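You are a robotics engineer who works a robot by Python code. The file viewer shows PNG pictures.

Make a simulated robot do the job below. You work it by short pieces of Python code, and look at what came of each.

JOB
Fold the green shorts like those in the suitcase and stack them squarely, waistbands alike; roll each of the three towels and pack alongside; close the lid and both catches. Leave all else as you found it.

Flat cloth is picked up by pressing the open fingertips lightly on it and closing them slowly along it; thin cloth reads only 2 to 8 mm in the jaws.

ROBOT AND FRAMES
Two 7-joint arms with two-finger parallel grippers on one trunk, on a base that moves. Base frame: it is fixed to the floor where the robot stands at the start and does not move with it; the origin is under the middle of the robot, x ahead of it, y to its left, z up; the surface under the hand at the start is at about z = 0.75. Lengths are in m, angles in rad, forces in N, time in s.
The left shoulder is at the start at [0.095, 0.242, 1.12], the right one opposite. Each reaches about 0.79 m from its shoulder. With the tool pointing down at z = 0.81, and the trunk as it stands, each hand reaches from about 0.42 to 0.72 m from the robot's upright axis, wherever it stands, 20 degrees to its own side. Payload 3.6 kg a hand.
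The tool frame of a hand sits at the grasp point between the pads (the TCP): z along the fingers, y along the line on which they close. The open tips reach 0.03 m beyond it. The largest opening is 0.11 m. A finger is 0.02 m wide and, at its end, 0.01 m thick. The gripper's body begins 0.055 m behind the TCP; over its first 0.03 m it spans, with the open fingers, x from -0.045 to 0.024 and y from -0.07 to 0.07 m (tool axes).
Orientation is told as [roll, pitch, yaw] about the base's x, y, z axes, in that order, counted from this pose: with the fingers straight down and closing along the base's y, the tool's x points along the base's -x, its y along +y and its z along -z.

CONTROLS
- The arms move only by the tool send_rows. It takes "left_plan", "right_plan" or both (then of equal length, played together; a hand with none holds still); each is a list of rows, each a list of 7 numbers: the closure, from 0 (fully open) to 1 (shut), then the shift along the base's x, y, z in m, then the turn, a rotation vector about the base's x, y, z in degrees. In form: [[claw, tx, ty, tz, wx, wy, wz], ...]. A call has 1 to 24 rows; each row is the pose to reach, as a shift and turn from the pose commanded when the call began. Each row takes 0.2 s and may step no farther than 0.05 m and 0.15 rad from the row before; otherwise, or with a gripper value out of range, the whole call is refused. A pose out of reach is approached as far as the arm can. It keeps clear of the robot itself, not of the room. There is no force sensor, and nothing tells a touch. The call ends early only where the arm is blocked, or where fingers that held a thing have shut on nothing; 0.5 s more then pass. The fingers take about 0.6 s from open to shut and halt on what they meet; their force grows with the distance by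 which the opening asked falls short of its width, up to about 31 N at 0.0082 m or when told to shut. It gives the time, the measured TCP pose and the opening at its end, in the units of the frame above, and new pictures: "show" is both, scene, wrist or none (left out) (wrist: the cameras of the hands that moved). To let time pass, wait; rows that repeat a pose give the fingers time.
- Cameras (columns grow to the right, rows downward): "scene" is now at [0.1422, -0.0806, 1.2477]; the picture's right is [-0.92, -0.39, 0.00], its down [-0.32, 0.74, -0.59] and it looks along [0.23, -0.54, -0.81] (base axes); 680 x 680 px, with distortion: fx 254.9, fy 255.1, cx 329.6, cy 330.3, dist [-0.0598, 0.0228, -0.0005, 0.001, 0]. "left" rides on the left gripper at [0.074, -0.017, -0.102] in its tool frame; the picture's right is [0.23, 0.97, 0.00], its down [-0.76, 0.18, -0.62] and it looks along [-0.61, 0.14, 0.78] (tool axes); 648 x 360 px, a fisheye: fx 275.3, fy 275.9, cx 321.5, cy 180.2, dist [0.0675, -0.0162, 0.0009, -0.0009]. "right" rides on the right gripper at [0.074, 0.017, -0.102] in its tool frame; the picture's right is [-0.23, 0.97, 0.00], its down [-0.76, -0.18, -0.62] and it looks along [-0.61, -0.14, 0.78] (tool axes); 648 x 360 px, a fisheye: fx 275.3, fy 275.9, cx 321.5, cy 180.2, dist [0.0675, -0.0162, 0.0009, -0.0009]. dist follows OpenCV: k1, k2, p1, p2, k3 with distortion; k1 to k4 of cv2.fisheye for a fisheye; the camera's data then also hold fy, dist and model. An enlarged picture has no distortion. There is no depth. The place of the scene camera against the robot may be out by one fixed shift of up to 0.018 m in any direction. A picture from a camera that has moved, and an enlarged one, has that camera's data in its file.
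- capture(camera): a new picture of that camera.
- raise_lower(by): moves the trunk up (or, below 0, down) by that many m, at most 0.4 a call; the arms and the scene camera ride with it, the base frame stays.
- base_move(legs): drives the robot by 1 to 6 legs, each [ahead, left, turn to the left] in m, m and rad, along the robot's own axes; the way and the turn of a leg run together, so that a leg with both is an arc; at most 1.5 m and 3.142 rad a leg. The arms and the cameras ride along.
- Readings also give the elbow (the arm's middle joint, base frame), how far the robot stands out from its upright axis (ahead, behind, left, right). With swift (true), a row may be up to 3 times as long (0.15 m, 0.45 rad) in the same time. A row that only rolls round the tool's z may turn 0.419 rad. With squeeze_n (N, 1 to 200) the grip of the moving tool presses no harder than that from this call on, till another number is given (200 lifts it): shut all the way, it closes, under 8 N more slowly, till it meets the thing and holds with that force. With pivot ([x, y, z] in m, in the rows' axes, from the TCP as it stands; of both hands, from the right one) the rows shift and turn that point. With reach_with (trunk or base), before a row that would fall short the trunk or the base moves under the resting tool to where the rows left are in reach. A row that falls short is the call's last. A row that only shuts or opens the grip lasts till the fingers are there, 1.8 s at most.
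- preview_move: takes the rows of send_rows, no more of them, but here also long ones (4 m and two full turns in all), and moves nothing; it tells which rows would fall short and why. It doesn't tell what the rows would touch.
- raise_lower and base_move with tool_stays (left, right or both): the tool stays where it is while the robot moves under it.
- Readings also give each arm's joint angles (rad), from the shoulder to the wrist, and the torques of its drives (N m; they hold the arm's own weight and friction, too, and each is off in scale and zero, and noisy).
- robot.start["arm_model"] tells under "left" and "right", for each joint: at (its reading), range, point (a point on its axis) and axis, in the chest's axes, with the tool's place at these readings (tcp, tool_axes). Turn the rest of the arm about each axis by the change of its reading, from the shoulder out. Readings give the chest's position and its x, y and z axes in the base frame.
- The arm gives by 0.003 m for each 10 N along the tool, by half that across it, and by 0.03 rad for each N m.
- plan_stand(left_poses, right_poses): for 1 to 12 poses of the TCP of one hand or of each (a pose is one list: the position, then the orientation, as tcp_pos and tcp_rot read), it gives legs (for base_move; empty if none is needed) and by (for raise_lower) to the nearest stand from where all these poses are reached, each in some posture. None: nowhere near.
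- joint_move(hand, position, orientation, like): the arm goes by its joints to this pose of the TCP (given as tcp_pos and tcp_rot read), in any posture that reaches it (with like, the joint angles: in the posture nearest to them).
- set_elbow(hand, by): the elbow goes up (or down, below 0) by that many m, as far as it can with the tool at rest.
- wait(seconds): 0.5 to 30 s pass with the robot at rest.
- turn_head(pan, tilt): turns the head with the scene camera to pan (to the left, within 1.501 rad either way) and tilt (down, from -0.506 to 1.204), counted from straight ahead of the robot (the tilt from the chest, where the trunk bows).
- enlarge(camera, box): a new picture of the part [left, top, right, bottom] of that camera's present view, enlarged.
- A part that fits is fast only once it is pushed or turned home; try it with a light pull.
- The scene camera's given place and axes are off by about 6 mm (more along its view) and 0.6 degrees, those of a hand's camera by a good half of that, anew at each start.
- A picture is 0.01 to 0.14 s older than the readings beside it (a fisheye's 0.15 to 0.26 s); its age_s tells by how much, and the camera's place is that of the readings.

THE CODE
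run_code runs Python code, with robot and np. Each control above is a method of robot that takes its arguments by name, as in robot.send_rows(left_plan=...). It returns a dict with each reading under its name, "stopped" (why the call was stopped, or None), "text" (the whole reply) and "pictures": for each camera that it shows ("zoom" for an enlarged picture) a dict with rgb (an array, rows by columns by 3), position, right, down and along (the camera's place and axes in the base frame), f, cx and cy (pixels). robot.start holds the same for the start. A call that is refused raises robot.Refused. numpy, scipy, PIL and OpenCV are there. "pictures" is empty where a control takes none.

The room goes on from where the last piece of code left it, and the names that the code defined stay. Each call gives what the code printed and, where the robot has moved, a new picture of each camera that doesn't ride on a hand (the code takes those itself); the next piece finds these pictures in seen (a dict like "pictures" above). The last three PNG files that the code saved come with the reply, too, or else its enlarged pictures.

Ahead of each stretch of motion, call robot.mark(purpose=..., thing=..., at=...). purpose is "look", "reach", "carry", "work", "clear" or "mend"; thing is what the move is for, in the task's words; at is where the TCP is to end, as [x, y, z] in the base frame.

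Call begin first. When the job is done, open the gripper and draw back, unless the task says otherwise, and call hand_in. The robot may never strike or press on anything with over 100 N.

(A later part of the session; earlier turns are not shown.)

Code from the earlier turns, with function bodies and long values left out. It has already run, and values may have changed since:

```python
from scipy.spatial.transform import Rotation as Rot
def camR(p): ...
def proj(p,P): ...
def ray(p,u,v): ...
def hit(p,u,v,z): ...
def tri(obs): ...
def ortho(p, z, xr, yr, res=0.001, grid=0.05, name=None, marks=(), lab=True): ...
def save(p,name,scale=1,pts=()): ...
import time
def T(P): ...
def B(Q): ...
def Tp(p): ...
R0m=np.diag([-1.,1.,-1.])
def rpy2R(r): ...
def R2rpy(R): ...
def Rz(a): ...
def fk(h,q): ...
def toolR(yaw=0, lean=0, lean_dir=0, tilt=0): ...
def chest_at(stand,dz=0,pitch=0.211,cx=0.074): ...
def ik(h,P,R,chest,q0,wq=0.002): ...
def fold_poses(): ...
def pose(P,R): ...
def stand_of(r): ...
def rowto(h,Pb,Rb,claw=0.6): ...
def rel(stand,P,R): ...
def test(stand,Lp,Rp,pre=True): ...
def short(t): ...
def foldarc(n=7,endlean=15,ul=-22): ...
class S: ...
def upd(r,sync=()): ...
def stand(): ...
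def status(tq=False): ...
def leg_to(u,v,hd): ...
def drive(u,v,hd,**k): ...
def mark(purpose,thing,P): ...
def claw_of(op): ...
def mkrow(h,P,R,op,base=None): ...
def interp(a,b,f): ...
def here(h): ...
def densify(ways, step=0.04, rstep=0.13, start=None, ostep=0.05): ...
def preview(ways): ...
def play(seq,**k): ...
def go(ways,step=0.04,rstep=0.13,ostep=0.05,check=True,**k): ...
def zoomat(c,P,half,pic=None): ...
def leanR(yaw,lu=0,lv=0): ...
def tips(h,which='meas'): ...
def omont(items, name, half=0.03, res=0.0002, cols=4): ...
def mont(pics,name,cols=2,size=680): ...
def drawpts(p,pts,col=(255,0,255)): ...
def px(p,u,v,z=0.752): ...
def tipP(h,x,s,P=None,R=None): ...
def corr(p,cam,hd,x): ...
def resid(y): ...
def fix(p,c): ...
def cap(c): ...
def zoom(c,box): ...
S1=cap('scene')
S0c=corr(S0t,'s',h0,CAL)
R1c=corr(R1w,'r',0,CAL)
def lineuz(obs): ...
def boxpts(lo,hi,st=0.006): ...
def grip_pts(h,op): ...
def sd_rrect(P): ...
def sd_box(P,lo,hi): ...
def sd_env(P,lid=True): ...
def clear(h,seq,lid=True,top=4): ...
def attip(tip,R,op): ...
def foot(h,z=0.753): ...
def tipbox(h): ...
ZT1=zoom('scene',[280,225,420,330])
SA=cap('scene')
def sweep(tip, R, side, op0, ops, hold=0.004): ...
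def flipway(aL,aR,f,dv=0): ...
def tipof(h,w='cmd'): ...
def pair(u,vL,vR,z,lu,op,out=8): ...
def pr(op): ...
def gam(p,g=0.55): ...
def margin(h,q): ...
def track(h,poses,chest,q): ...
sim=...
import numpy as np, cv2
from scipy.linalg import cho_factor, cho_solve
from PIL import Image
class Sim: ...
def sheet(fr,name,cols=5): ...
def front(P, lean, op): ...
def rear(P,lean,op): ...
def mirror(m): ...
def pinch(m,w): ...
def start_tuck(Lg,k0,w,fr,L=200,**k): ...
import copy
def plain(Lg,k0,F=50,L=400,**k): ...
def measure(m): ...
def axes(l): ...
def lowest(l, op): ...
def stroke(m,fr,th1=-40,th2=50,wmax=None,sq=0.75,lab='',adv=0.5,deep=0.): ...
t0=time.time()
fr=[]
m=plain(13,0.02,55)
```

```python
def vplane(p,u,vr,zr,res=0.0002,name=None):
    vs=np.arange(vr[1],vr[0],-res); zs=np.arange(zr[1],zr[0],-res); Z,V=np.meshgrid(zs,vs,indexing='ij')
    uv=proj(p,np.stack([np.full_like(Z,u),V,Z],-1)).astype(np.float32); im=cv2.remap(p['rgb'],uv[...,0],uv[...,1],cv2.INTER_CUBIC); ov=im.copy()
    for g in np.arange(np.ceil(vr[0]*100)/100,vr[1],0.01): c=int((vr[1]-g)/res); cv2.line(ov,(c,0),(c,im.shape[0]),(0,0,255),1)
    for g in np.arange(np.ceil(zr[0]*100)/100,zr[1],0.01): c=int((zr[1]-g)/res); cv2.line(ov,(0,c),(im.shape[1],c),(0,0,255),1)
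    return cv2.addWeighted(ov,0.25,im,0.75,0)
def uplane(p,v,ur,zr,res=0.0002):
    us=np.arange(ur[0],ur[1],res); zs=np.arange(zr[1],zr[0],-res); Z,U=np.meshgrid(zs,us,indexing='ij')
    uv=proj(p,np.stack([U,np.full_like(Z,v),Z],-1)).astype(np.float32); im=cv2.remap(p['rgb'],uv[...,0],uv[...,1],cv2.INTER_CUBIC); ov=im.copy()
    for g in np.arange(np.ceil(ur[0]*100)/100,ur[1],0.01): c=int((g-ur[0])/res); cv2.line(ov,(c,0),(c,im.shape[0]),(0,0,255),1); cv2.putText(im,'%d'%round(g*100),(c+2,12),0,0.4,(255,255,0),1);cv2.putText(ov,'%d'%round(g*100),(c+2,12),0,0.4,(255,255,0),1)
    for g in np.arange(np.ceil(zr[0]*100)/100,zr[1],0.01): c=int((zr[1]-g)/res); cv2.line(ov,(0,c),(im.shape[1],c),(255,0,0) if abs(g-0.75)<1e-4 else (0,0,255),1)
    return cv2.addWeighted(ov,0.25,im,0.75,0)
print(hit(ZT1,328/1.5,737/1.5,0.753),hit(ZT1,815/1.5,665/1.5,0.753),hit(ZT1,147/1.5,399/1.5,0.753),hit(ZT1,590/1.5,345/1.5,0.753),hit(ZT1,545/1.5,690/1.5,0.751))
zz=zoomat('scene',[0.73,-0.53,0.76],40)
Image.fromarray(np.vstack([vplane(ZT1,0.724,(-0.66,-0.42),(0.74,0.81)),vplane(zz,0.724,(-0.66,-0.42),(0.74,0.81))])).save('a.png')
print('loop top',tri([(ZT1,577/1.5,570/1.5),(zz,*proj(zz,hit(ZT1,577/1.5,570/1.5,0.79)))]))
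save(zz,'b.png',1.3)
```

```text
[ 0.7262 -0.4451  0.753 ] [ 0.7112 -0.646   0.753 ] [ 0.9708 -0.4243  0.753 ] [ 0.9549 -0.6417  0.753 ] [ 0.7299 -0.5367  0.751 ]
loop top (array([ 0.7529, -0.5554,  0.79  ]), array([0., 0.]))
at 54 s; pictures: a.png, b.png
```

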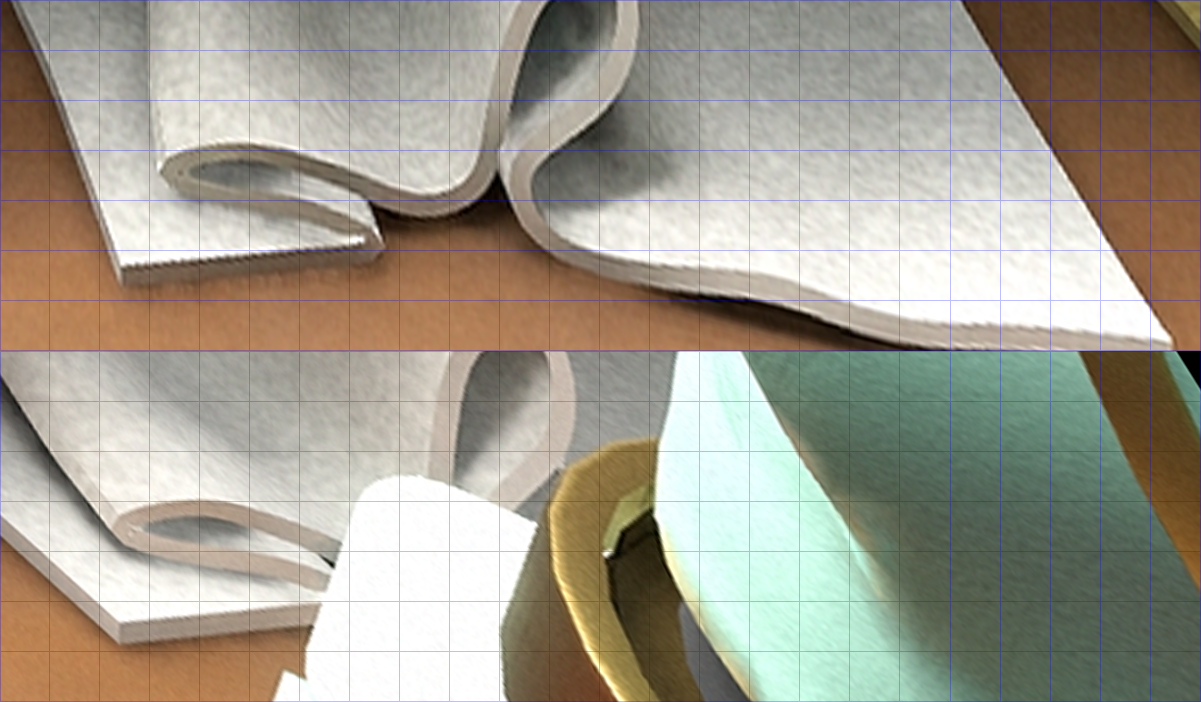

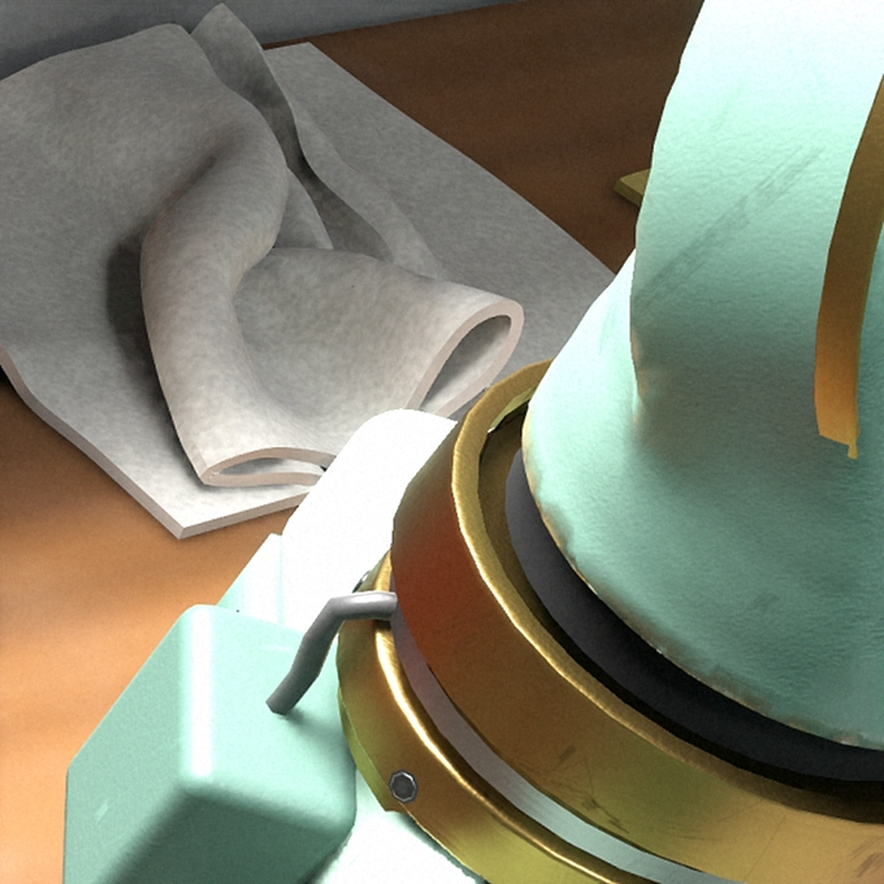

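```python
def solid(m):
    n=np.nonzero(m.x[:,1]>4.5)[0].max(); return n*5.
def stroke2(m,fr,th1=-20,th2=50,og=None,lab='',fwd=0.3,inset=0.0,drawall=True):
    xr,xf,H=measure(m); W=xf-xr; Ls=solid(m)+W*0.8
    d=2*np.sqrt(Ls*4/np.pi); og=og or d*0.72
    f,up=axes(th1)
    # rear finger on the table just behind the roll; front finger at the roll's front
    op=(W*(1-inset)+6)/1.0*np.cos(np.radians(th1))+3
    g=np.array(rear((xr-4,0),th1,op)); g[1]=0.3-lowest(th1,op)
    if th1>-3: g[1]=max(g[1],3.3)
    m.g=g+np.r_[up*25,0,0]; m.move(g,d=2.5); fr.append(m.draw(xr-30,lab+' in'))
    # swing the front finger down to the tail in front of the roll, then close with it kept there
    P=np.array([xr+W*(1-inset)+2,3.5 if inset==0 else H*0.4])
    def posefor(o):
        l=-np.degrees(np.arcsin(min(0.9,max(0,(P[1]-2))/(o+6))))
        return front(P,l,o)
    for o in np.linspace(P[0]-xr+4,og,6): m.move(posefor(o))
    fr.append(m.draw(xr-30,'grip'))
    g2=m.g.copy(); l0=g2[2]; f,up=axes(l0); c_in=d*0.3; C=g2[:2]+up*c_in
    for k in np.linspace(0,1,7)[1:]:
        l=l0+(th2-l0)*k; f,up=axes(l); t=C+[d*fwd*k,0]-up*c_in; t[1]=max(t[1],4.5-lowest(l,og))
        m.move([t[0],t[1],l,og])
    fr.append(m.draw(xr-30,'turn'))
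    g=m.g.copy(); pf=g[:2]+f*og/2; m.move(front(pf+[14,0],th2,og+14));  fr.append(m.draw(xr-30,'open'))
    m.move(m.g+np.r_[up*35,0,0],d=1.5); m.g=m.g+[0,100,0,0]; m.settle(25); fr.append(m.draw(xr-30,'rest'))
t0=time.time(); fr=[]
m=plain(12,0.03,48)
for i in range(7):
    if measure(m) is None: break
    stroke2(m,fr,th1=0,lab=str(i+1),fwd=0.8)
sheet(fr,'a.png'); print(time.time()-t0)
```

```text
38.42679691314697
at 54 s; pictures: a.png
```

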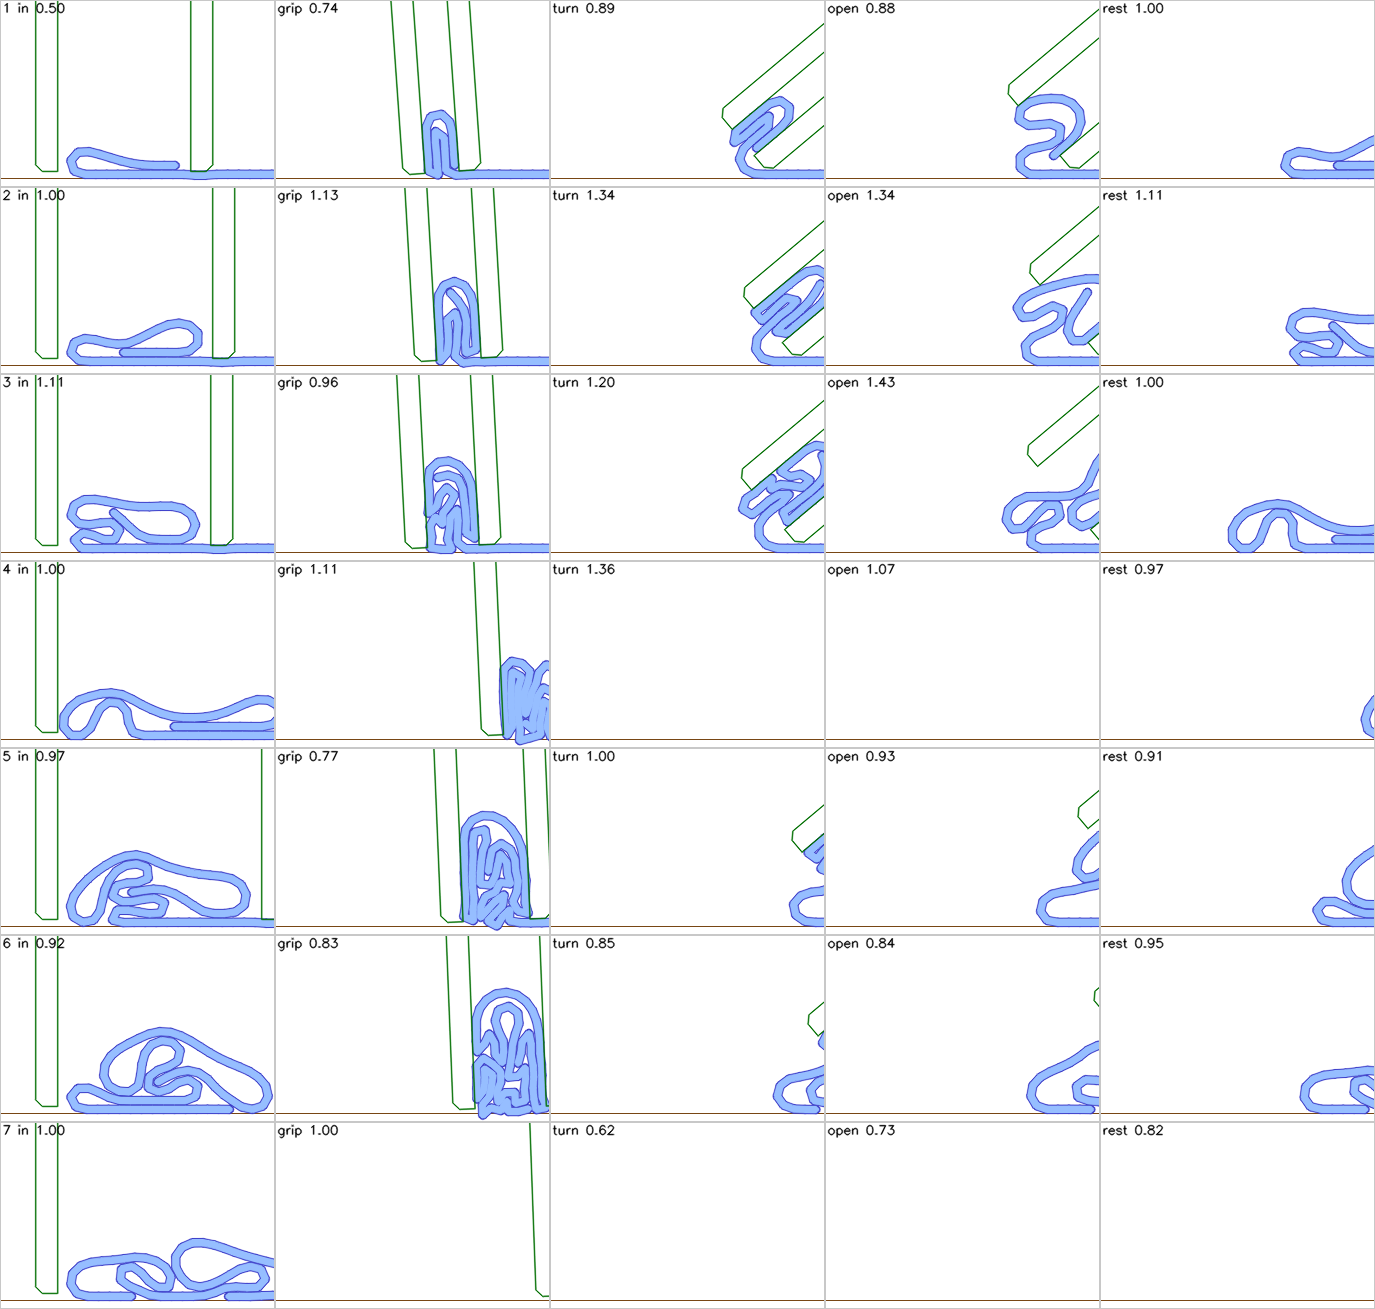

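```python
def flip(m,fr,n,a=24,th2=45,dl=4,lab='',rot=15,cx=None):
    xr,xf,H=measure(m); cx=xr-15; hs=n*4.
    i=np.abs(m.x[:,0]-(xr+a))<4; P=np.array([xr+a,hs-1.5])
    l1=-np.degrees(np.arctan2(P[1]-2.5,a+8)); o1=(a+4)/np.cos(np.radians(l1)); f,up=axes(l1)
    g=np.array(front(P,l1,o1)); m.g=g+np.r_[up*25,0,0]; m.move(g,d=1.5); fr.append(m.draw(cx,lab+' in'))
    og=hs*0.85
    for k in np.linspace(0,1,6)[1:]: m.move(front(P+[0,2*k],l1+rot*k**2,o1+(og-o1)*k))
    fr.append(m.draw(cx,'grip')); og=m.g[3]; l0=m.g[2]; t0=m.g[:2].copy()
    b=xf-t0[0]; t1=np.array([xf+b-dl-hs*0.5,4.5-lowest(th2,og)+1])
    for k in np.linspace(0,1,9)[1:]:
        an=np.pi*k; t=np.array([t0[0]+(t1[0]-t0[0])*(1-np.cos(an))/2,t0[1]+(t1[1]-t0[1])*k+b*0.6*np.sin(an)])
        m.move([t[0],t[1],l0+(th2-l0)*min(1,k*1.3),og])
    fr.append(m.draw(cx,'turn'))
    f,up=axes(th2); pr=m.g[:2]-f*og/2
    for k in np.linspace(0,1,5)[1:]:
        o=og+(a+10)*k; l=th2-(th2-12)*k; g=rear(pr+[0,0],l,o); g[1]=max(g[1],5-lowest(l,o)); m.move(g)
    fr.append(m.draw(cx,'open'))
    m.move(m.g+[5,25,0,0],d=1.5); m.g=m.g+[0,100,0,0]; m.settle(25); fr.append(m.draw(cx,'rest'))
t0=time.time(); fr=[]
m=plain(12,0.03,45)
for i in range(6):
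    if measure(m) is None: break
    flip(m,fr,i+2,a=22+i,lab=str(i+1)); print(np.round(measure(m)))
sheet(fr,'a.png'); print(time.time()-t0)
```

```text
[34. 81. 20.]
[ 67. 113.  23.]
[ 98. 142.  26.]
[102. 145.  28.]
[102. 146.  27.]
[102. 146.  27.]
17.190141677856445
at 54 s; pictures: a.png
```

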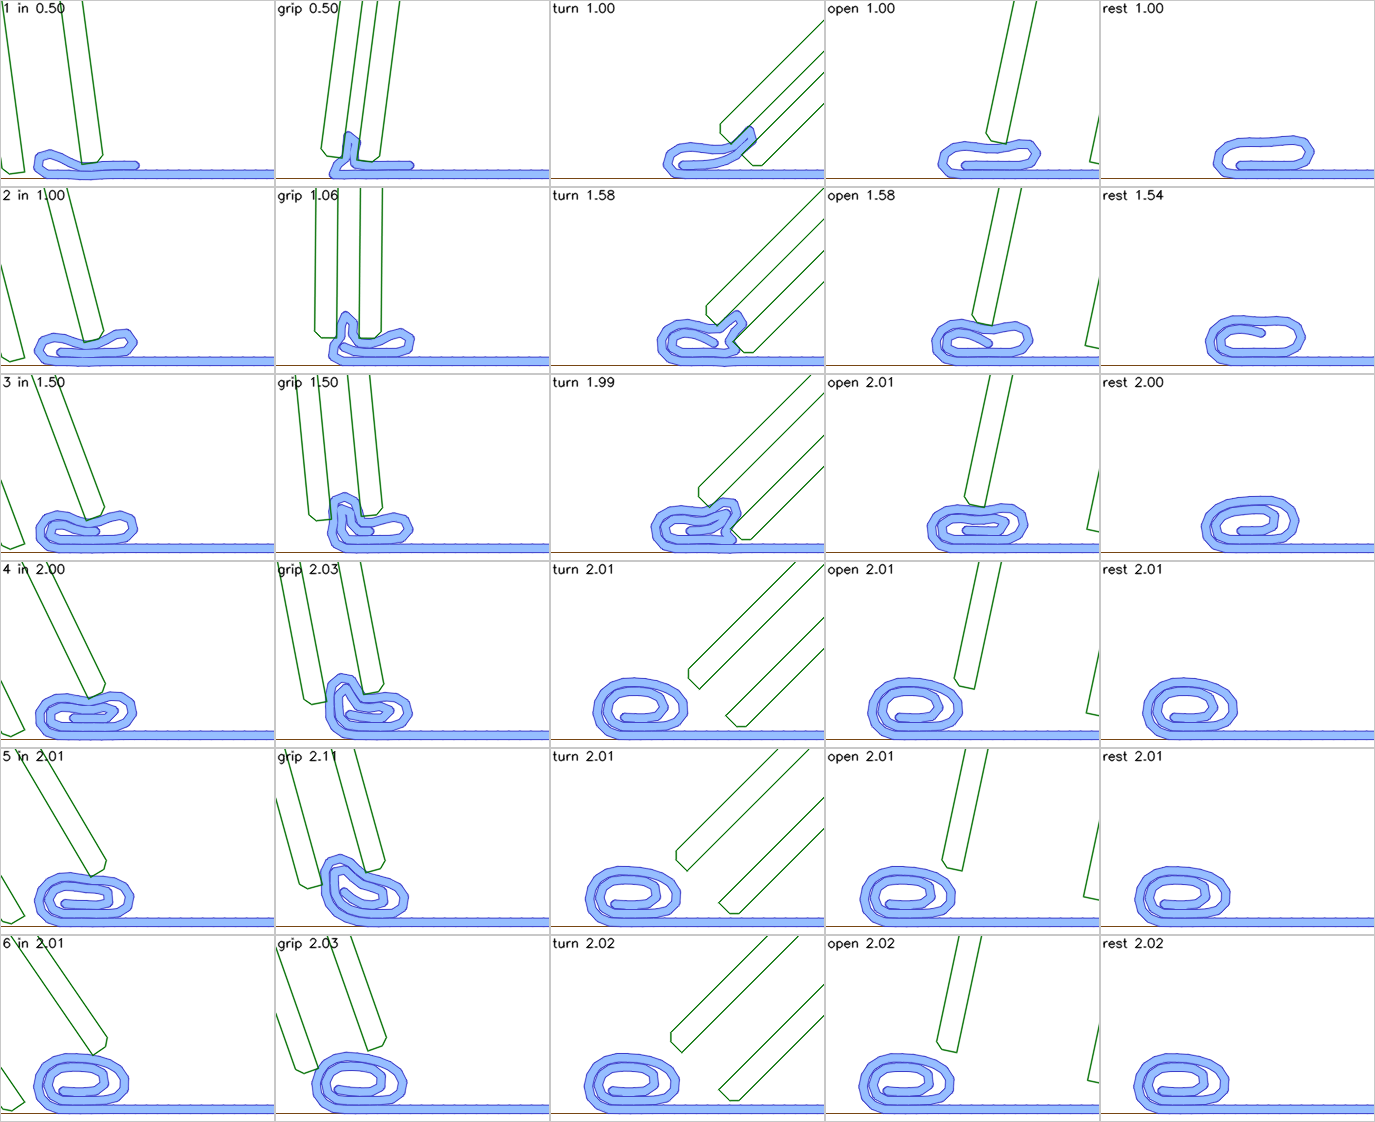

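```python
def across(m,fr,th1=-35,th2=48,sq=0.62,lab='',fwd=0.5,push=8):
    xr,xf,H=measure(m); W=xf-xr; cx=xr-25; C=np.array([xr+W/2,H/2]); d=np.sqrt(W*H); og=d*sq
    f,up=axes(th1); ext=np.hypot(W/2*f[0],H/2*f[1]); op=2*ext+6
    def on(o,shift):
        g=np.array([0,0.4-lowest(th1,o),th1,o]); g[0]=C[0]+shift+(g[1]-C[1])*up[0]/up[1]; return g
    g=on(op,0); m.g=g+np.r_[up*25,0,0]; m.move(g,d=1.5); fr.append(m.draw(cx,lab+' in'))
    m.move(on(og,2)); fr.append(m.draw(cx,'grip')); og=m.g[3]
    t0=m.g[:2].copy(); cin=6.; P=t0+up*cin
    for k in np.linspace(0,1,9)[1:]:
        l=th1+(th2-th1)*k; f,up=axes(l); t=P+[d*fwd*k*1.5,d*0.25*np.sin(np.pi*k/2)]-up*cin; t[1]=max(t[1],5-lowest(l,og)); m.move([t[0],t[1],l,og])
    fr.append(m.draw(cx,'turn'))
    pr=m.g[:2]-f*og/2
    for k in np.linspace(0,1,5)[1:]:
        o=og+28*k; l=th2-12*k; g=rear(pr+[push*k,5*k],l,o); g[1]=max(g[1],5-lowest(l,o)); m.move(g)
    fr.append(m.draw(cx,'open'))
    m.move(m.g+[12,25,0,0],d=1.5); m.g=m.g+[0,100,0,0]; m.settle(25); fr.append(m.draw(cx,'rest'))
t0=time.time(); fr=[]
m=plain(12,0.03,45)
for i in range(3): flip(m,[],i+2,a=22+i,lab=str(i+1))
m3=copy.deepcopy(m)
for i in range(6):
    across(m,fr,lab=str(i+4)); print(np.round(measure(m)),round(m.turns(),2),np.round(m.x[-1]))
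sheet(fr,'a.png'); print(time.time()-t0)
```

```text
[117. 160.  30.] 2.05 [358.   2.]
[143. 183.  33.] 2.45 [366.   2.]
[165. 206.  32.] 2.61 [373.   2.]
[195. 237.  34.] 3.02 [376.   2.]
[223. 266.  37.] 3.47 [377.   2.]
[249. 296.  38.] 3.56 [381.   2.]
30.688008546829224
at 54 s; pictures: a.png
```

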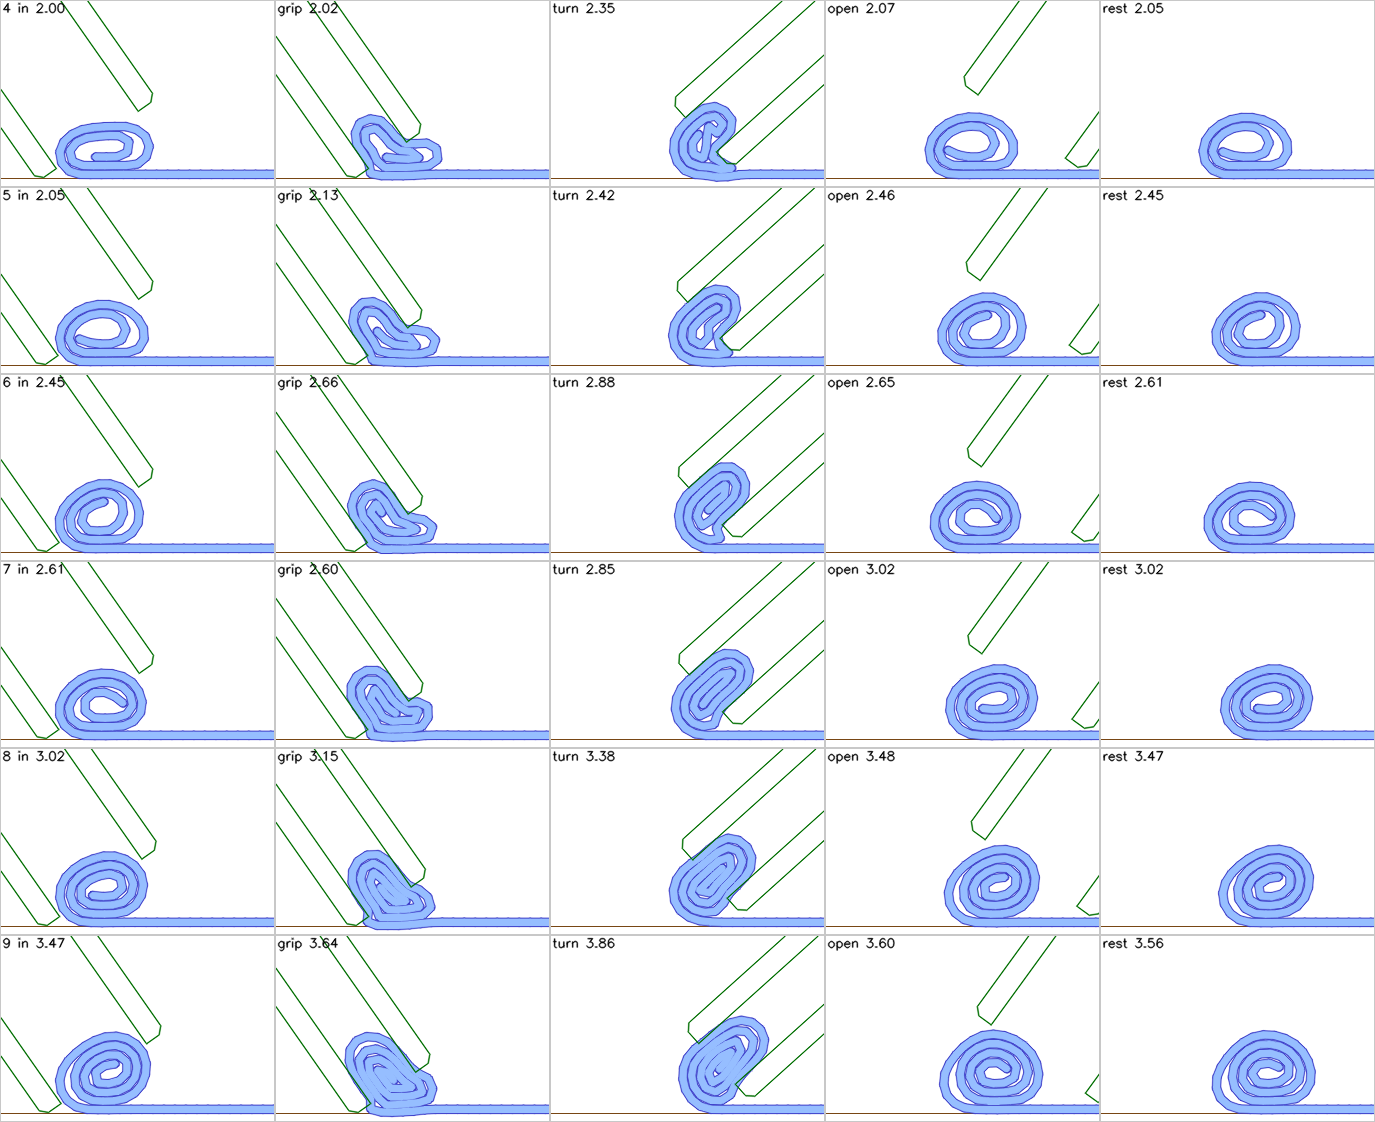

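```python
def flip2(m,fr,a=0.6,hh=0.55,th2=45,lab='',ext=0.,l1=None):
    xr,xf,H=measure(m); W=xf-xr; cx=xr-15; P=np.array([xr+a*W,hh*H])
    l1=-np.degrees(np.arctan2(P[1]-3.5,a*W+8)); o1=(a*W+4)/np.cos(np.radians(l1)); f,up=axes(l1)
    g=np.array(front(P,l1,o1)); m.g=g+np.r_[up*30,0,0]; m.move(g,d=1.5); fr.append(m.draw(cx,lab+' in'))
    for k in np.linspace(0,1,6)[1:]: m.move(front(P+[0,2*k],l1+10*k**2,o1+(5-o1)*k),fmax=900)
    fr.append(m.draw(cx,'grip')); og=m.g[3]; l0=m.g[2]; t0=m.g[:2].copy()
    t1=np.array([t0[0]+W*1.25+ext,max(5.5-lowest(th2,og),H*0.55)])
    for k in np.linspace(0,1,9)[1:]:
        an=np.pi*k; t=np.array([t0[0]+(t1[0]-t0[0])*(1-np.cos(an))/2,t0[1]+(t1[1]-t0[1])*k+W*0.33*np.sin(an)])
        m.move([t[0],t[1],l0+(th2-l0)*min(1,k*1.3),og])
    fr.append(m.draw(cx,'turn'))
    f,up=axes(th2); pr=m.g[:2]-f*og/2
    for k in np.linspace(0,1,5)[1:]:
        o=og+30*k; l=th2-(th2-25)*k; g=rear(pr+[4*k,4*k],l,o); g[1]=max(g[1],5-lowest(l,o)); m.move(g)
    fr.append(m.draw(cx+20,'open'))
    m.move(m.g+[8,25,0,0],d=1.5); m.g=m.g+[0,100,0,0]; m.settle(25); fr.append(m.draw(cx+20,'rest'))
t0=time.time(); fr=[]
m=copy.deepcopy(m3)
for i in range(4):
    flip2(m,fr,lab=str(i+4)); print(np.round(measure(m)),round(m.turns(),2),np.round(m.x[-1]))
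    if i==0: m4=copy.deepcopy(m)
for mu,l in((0.9,-45),(1.3,-45),(0.9,-55)):
    m=copy.deepcopy(m4); m.mu=(0.45,0.7,mu); xr,xf,H=measure(m); g=np.array(rear((xr-4,0),l,70)); g[1]=0.5-lowest(l,70); m.g=g
    for k in range(5): m.move(m.g+[25,0,0,0]); fr.append(m.draw(None,'push'))
    print(np.round(measure(m)),round(m.turns(),2),np.round(m.x[-1]))
sheet(fr,'a.png'); print(time.time()-t0)
```

```text
[142. 191.  29.] 2.49 [352.   2.]
[192. 247.  32.] 3.0 [356.   2.]
[244. 305.  35.] 3.18 [362.   2.]
[306. 378.  35.] 3.52 [369.   2.]
[262. 308.  31.] 2.46 [468.   2.]
[262. 308.  31.] 2.46 [468.   2.]
[260. 305.  32.] 2.48 [462.   2.]
39.000218629837036
at 54 s; pictures: a.png
```

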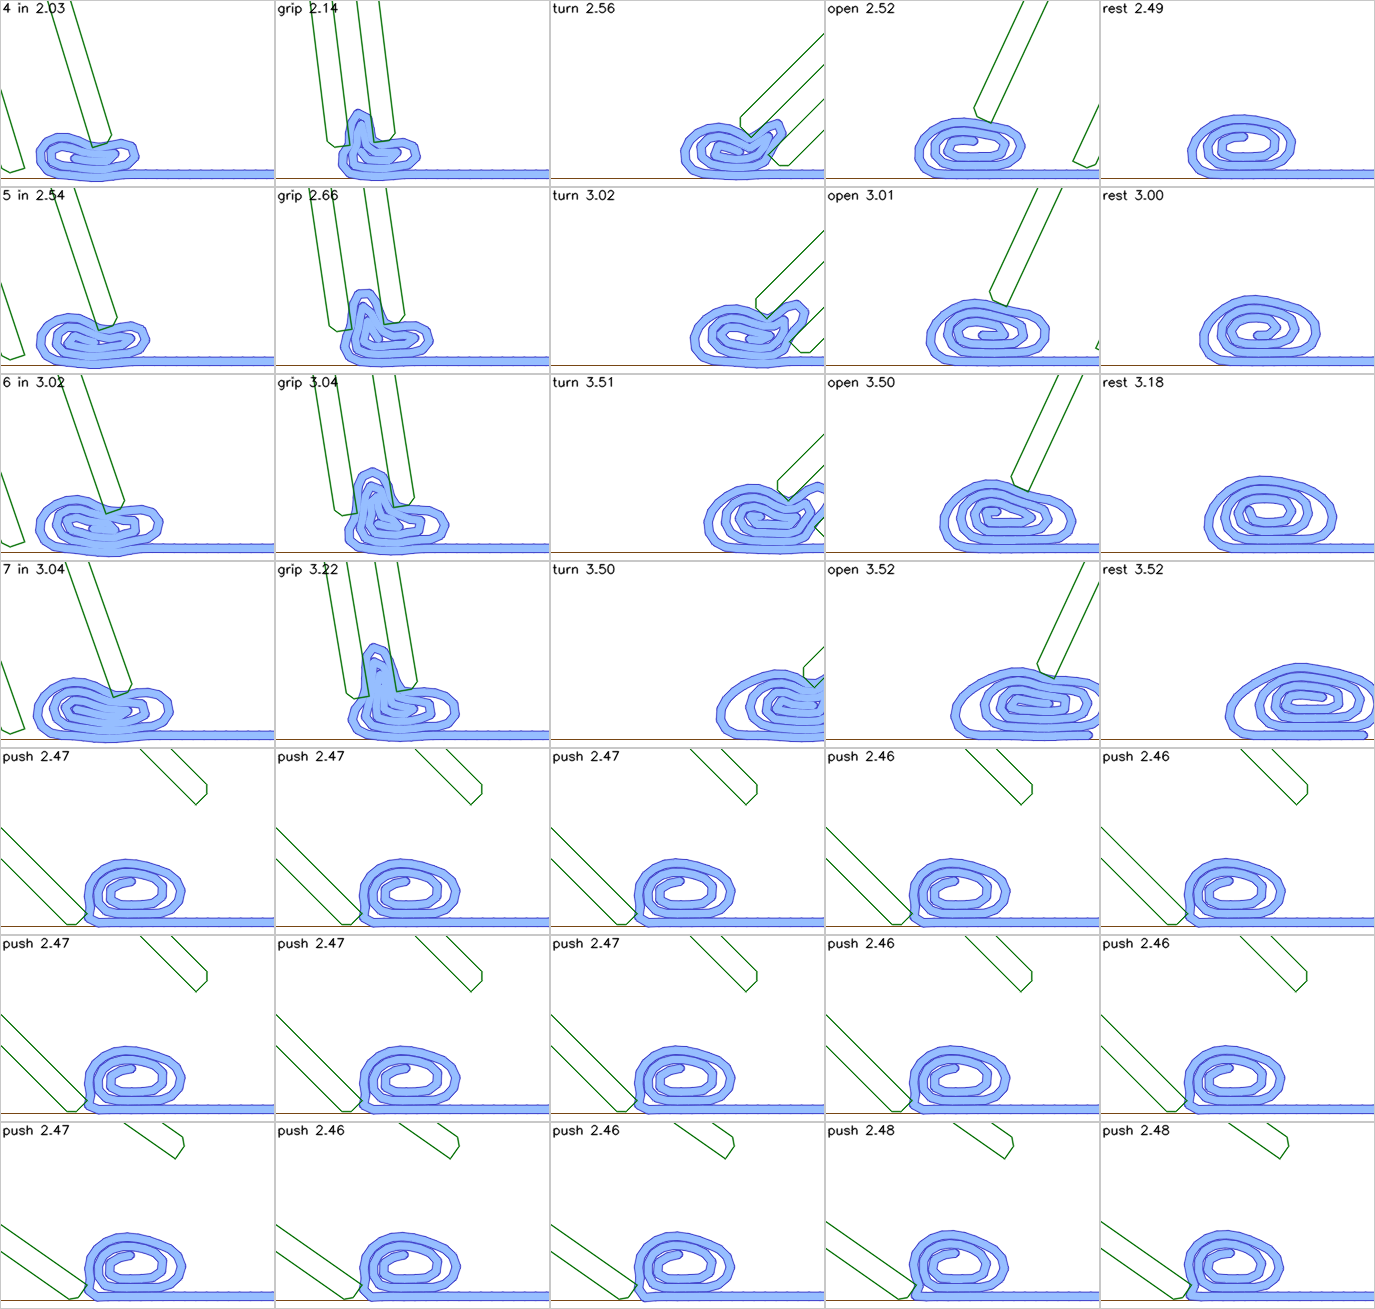

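```python
t0=time.time(); fr=[]
for Lg,k0,w,dx in((12,0.03,22,22),(16,0.03,22,22),(16,0.0,22,34),(16,0.03,22,34),(20,0.03,22,44)):
    m=Sim(L=200,Lg=Lg,k0=k0); pinch(m,w); x0=m.g[0]; cx=x0-30
    m.move([x0,22,15,6.5]); m.move([x0+dx*0.6,26,35,6.5]); m.move([x0+dx+10,14,48,6.5]); fr.append(m.draw(cx,'over'))
    f,up=axes(48); pr=m.g[:2]-f*3.25
    for k in np.linspace(0,1,5)[1:]:
        o=6.5+26*k; l=48-28*k; g=rear(pr+[6*k,0],l,o); g[1]=max(g[1],5-lowest(l,o)); m.move(g)
    fr.append(m.draw(cx,'open')); m.move(m.g+[16,0,0,0]); fr.append(m.draw(cx,'wipe')); m.move(m.g+[5,25,0,0]); fr.append(m.draw(cx,'up')); m.g=m.g+[0,100,0,0]; m.settle(40); fr.append(m.draw(cx,'rest')); print(measure(m))
sheet(fr,'a.png'); print(time.time()-t0)
```

```text
(np.float64(35.24069920053729), np.float64(74.7003292311909), np.float64(13.948514935410557))
None
(np.float64(45.39047720645182), np.float64(92.32670708658114), np.float64(19.148291841908396))
None
None
15.70737338066101
at 54 s; pictures: a.png
```

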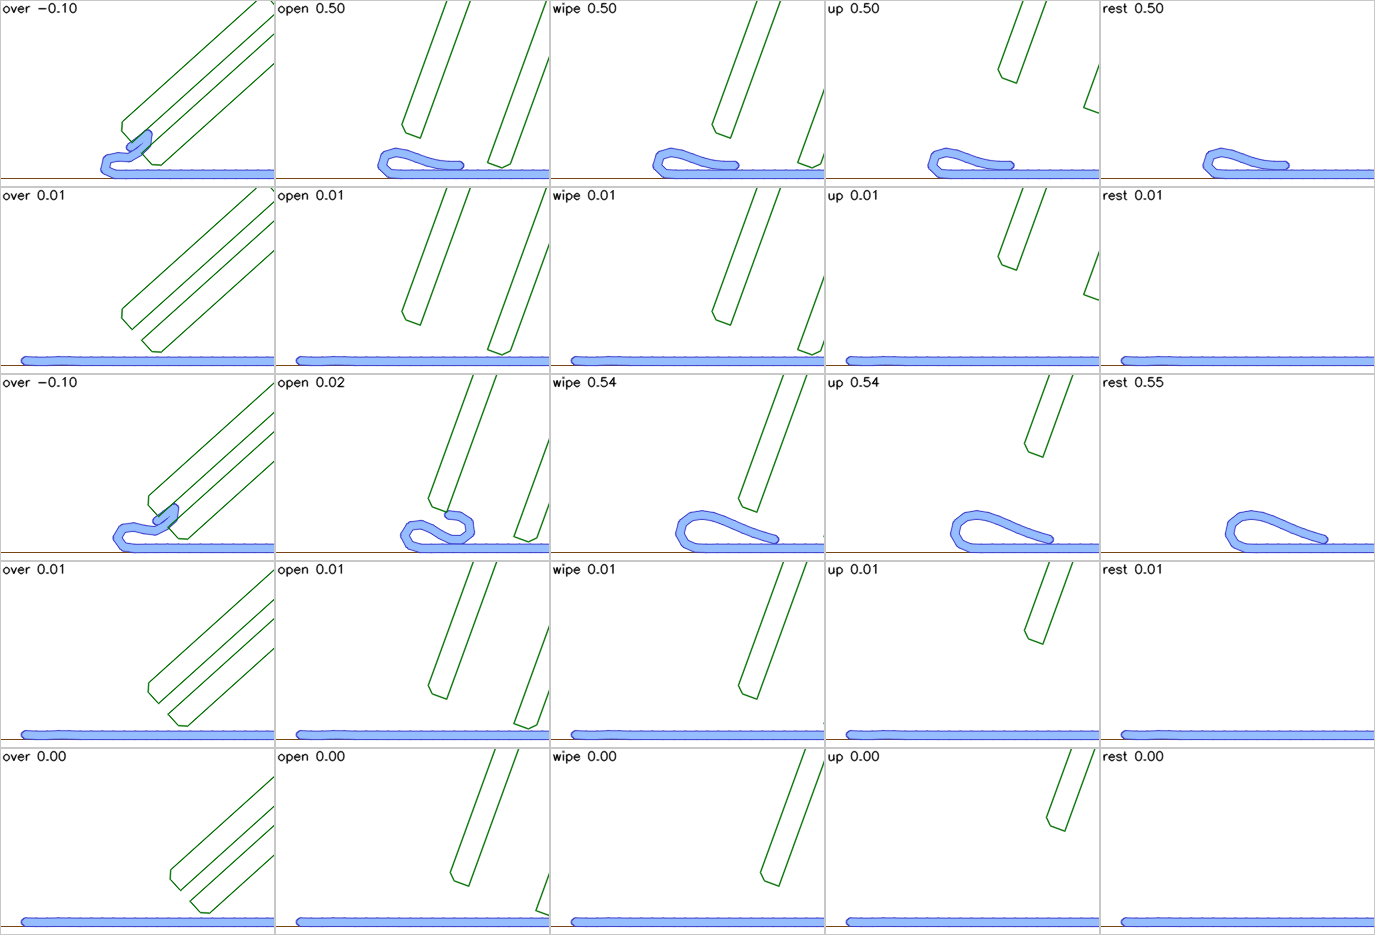

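```python
def asif(stand_h,w):
    # pose that, from the present stand, is to the robot what w is from stand_h
    s=stand(); Rr=Rz(np.radians(s[2]-stand_h[2]))
    return (np.array([s[0],s[1],0])+Rr@(np.asarray(w[0])-np.array([stand_h[0],stand_h[1],0])),Rr@w[1],w[2])
def bar(c,az,lean,op,sep=0.148,out=5):
    # two hands on a line; c = middle of the tips, az = rolling direction (deg, 0=+u), lean>0 = leaning forward
    Ra=Rz(np.radians(az)); res=[]
    for sg in(1,-1):
        R=Ra@Rot.from_euler('y',lean,degrees=True).as_matrix()@Rot.from_euler('x',-sg*out,degrees=True).as_matrix()@Rz(np.pi/2)@R0m
        res.append(attip(np.asarray(c,float)+Ra@np.array([0,sg*sep/2,0]),R,op))
    return res
def prev2(items):
    return preview({'left':[asif(s,b[0]) for s,b in items],'right':[asif(s,b[1]) for s,b in items]})
print(np.round(bar([0,0,0],0,-20,0)[0][1]-leanR(90,-20,5),2))
for Pst in((0.0,-0.46,-35),(0.0,-0.42,-45),(-0.02,-0.50,-30)):
  for Qu in(-0.05,):
    Q=(Qu,-0.42,0)
    it=[(Pst,bar([0.44,-0.70,0.82],-90,0,0.04)),(Pst,bar([0.44,-0.71,0.753],-90,0,0.04)),(Pst,bar([0.44,-0.73,0.9],-90,-10,0)),(Pst,bar([0.46,-0.74,1.05],-85,-30,0)),(Pst,bar([0.48,-0.74,1.15],-70,-45,0)),
        (Q,bar([0.66,-0.42,1.15],0,-50,0)),(Q,bar([0.72,-0.42,1.13],0,-52,0)),(Q,bar([0.6,-0.42,1.02],0,-40,0)),(Q,bar([0.45,-0.42,0.87],0,-15,0)),(Q,bar([0.35,-0.42,0.775],0,10,0)),(Q,bar([0.39,-0.42,0.765],0,48,0)),
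        (Q,bar([0.36,-0.42,0.76],0,-20,0)),(Q,bar([0.43,-0.42,0.765],0,45,0)),(Q,bar([0.40,-0.42,0.76],0,-35,0)),(Q,bar([0.46,-0.42,0.77],0,45,0))]
    print(Pst,Qu,prev2(it))
```

```text
[[-0.01  0.   -0.  ]
 [ 0.    0.02 -0.  ]
 [-0.   -0.   -0.  ]]
(0.0, -0.46, -35) -0.05 left hand would fall short: row 14, 15 (row 14: joint 3, 5 at its end (1 is at the shoulder); short by 0.004 m and 0.07 rad; the last pose is in reach with the trunk moved by -0.1 m; with reach_with the robot looks for a place from which the rows are in reach)
right hand would fall short: row 15 (row 15: the arm is stretched; short by 0.006 m and 0.07 rad; the last pose is in reach with the trunk moved by -0.1 m; with reach_with the robot looks for a place from which the rows are in reach)
(0.0, -0.42, -45) -0.05 left hand would fall short: row 14, 15 (row 14: joint 3, 5 at its end (1 is at the shoulder); short by 0.004 m and 0.07 rad; the last pose is in reach with the trunk moved by -0.1 m; with reach_with the robot looks for a place from which the rows are in reach)
right hand would fall short: row 15 (row 15: the arm is stretched; short by 0.006 m and 0.07 rad; the last pose is in reach with the trunk moved by -0.1 m; with reach_with the robot looks for a place from which the rows are in reach)
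(-0.02, -0.5, -30) -0.05 left hand would fall short: row 14, 15 (row 14: joint 3, 5 at its end (1 is at the shoulder); short by 0.004 m and 0.07 rad; the last pose is in reach with the trunk moved by -0.1 m; with reach_with the robot looks for a place from which the rows are in reach)
right hand would fall short: row 15 (row 15: the arm is stretched; short by 0.006 m and 0.07 rad; the last pose is in reach with the trunk moved by -0.1 m; with reach_with the robot looks for a place from which the rows are in reach)
at 54 s; pictures: scene
```

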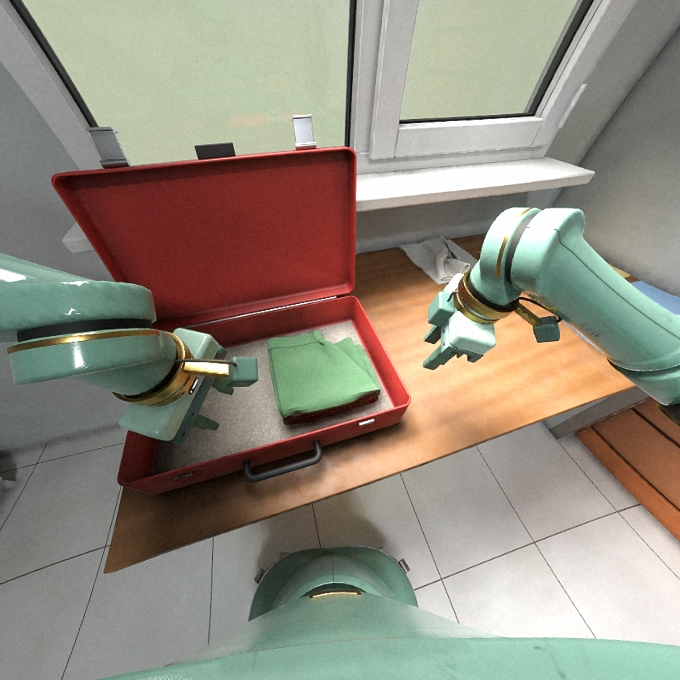

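```python
def hitv(p,u,v,vv):
    d=ray(p,u,v); o=p['position']; return o+d*(vv-o[1])/d[1]
print('door bottom',hit(S1,775/1.5,688/1.5,0.0),hit(S1,1018/1.5,990/1.5,0.0),'wall foot',hit(S1,742/1.5,698/1.5,0))
print('plate',hitv(S0c,1228/2,250/2,-1.11),'lever end',hitv(S0c,1340/2,265/2,-1.05))
print('plate low',tri([(S0c,1185/2,322/2),(R1c,40/1.5,615/1.5)]))
zz=zoom('scene',[430,180,680,430]); save(zz,'a.png')
print('back corner',hit(SA,469,238,0.75),'front corner',hit(SA,655,381,0.75))
print('sill end',tri([(SA,481,187),(zz,*proj(zz,hit(cap('scene'),594,172,1.024)))]), hit(SA,481,187,1.024),hit(SA,160,228,1.024))
```

```text
door bottom [ 0.2736 -1.2278  0.    ] [-0.2771 -1.2527  0.    ] wall foot [ 0.2804 -1.11    0.    ]
plate [ 0.208  -1.11    1.0329] lever end [ 0.1071 -1.05    1.0422]
plate low (array([ 0.2129, -1.1783,  0.9379]), array([0.0165, 0.0165]))
back corner [ 0.9542 -1.0944  0.75  ] front corner [ 0.2908 -1.1054  0.75  ]
sill end (array([ 0.7518, -0.8462,  1.0286]), array([0.0004, 0.0004])) [ 0.7617 -0.8564  1.024 ] [ 0.7582 -0.1293  1.024 ]
at 54 s; pictures: a.png
```

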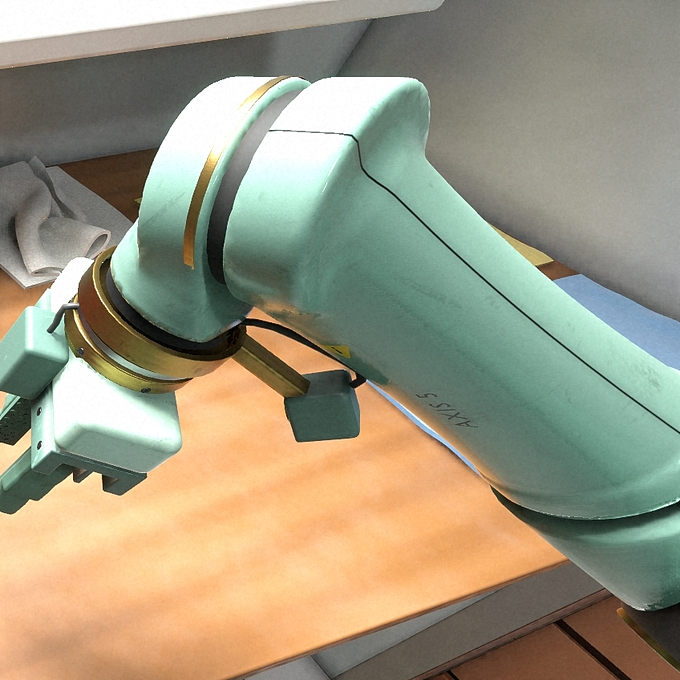

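```python
mark('reach','blue towel',[0.366,-0.71,0.783])
r=drive(0.0,-0.43,-38); status()
SB=cap('scene'); zb=zoomat('scene',[0.44,-0.72,0.754],90,SB); 
ortho(zb,0.754,(0.28,0.62),(-0.82,-0.62),res=0.0005,grid=0.02,name='a.png')
```

```text
t 57.6 stopped None stand [ -0.004  -0.432 -38.173] chest z 1.1236
  left uvz [ 0.3795 -0.5331  0.93  ] err mm [0. 0. 0.] rot err [0. 0. 0.] open 0.0407 q [2.449, 0.658, -2.279, 2.51, -1.991, 1.171, -0.429] elb [ 0.5  -0.3   1.26]
  right uvz [ 0.2305 -0.852   0.9298] err mm [0. 0. 0.] rot err [0. 0. 0.] open 0.041 q [1.141, 0.761, -0.822, 2.213, 2.143, -2.386, 0.803] elb [-0.04 -0.97  0.99]
at 58 s; pictures: scene, a.png
```

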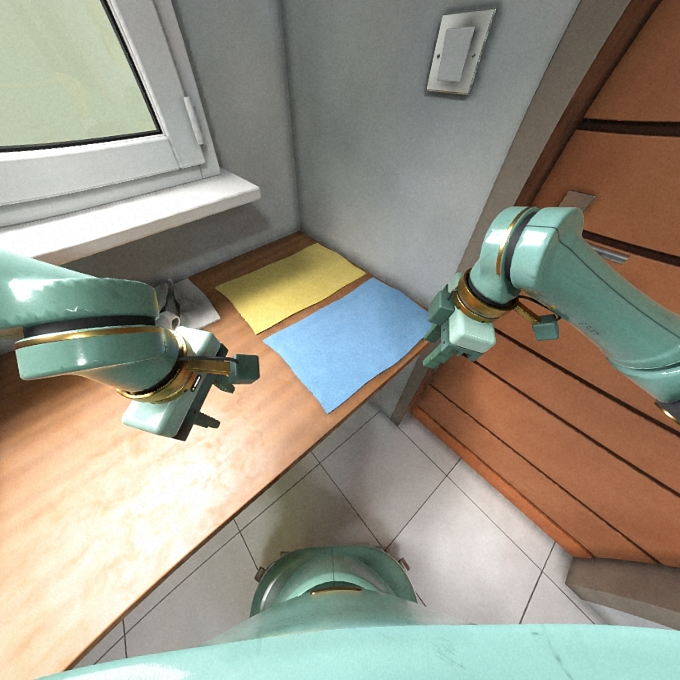

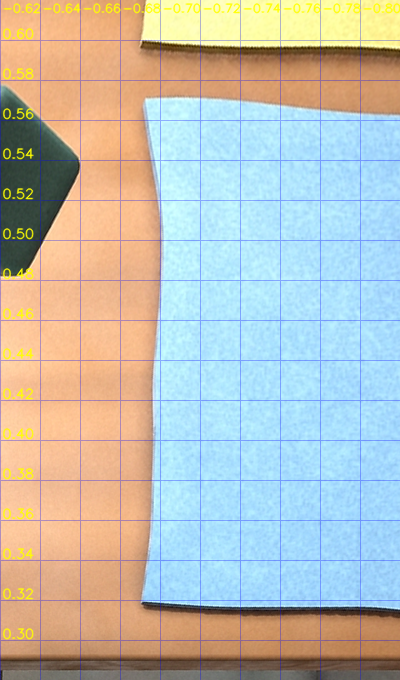

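```python
OP=0.038
c=np.array([0.444,-0.7115,0.7505])
def dz(b,l=0,r=0): return [(b[0][0]+[0,0,l],b[0][1],b[0][2]),(b[1][0]+[0,0,r],b[1][1],b[1][2])]
def ways_of(bs): return {'left':[b[0] for b in bs],'right':[b[1] for b in bs]}
bs=[bar(c+[0,0.005,0.06],-90,-3,OP,sep=0.17),bar(c+[0,0,0.02],-90,-3,OP)]
sq=densify(ways_of(bs),step=[0.04,0.025],rstep=0.14); print(preview(sq))
r=play(sq); status()
L2=zoom('left',[220,60,420,260]); R2=zoom('right',[220,60,420,260])
mont([drawpts(L2,foot('left')),drawpts(R2,foot('right'))],'a.png')
```

```text
every row is in reach
t 60.5 stopped None stand [ -0.004  -0.432 -38.173] chest z 1.1231
  left uvz [ 0.5209 -0.7108  0.8005] err mm [ 0.3 -0.9  0.2] rot err [ 0.  -0.  -0.2] open 0.0376 q [1.859, 0.265, -2.176, 1.229, -1.494, 1.182, -1.991] elb [ 0.5  -0.45  1.13]
  right uvz [ 0.3674 -0.7104  0.8007] err mm [ 0.  -0.4  0.4] rot err [-0.3 -0.1 -0. ] open 0.0382 q [1.124, 0.14, -1.216, 1.662, 1.616, -2.232, 1.419] elb [ 0.11 -0.85  0.94]
at 61 s; pictures: scene, a.png
```

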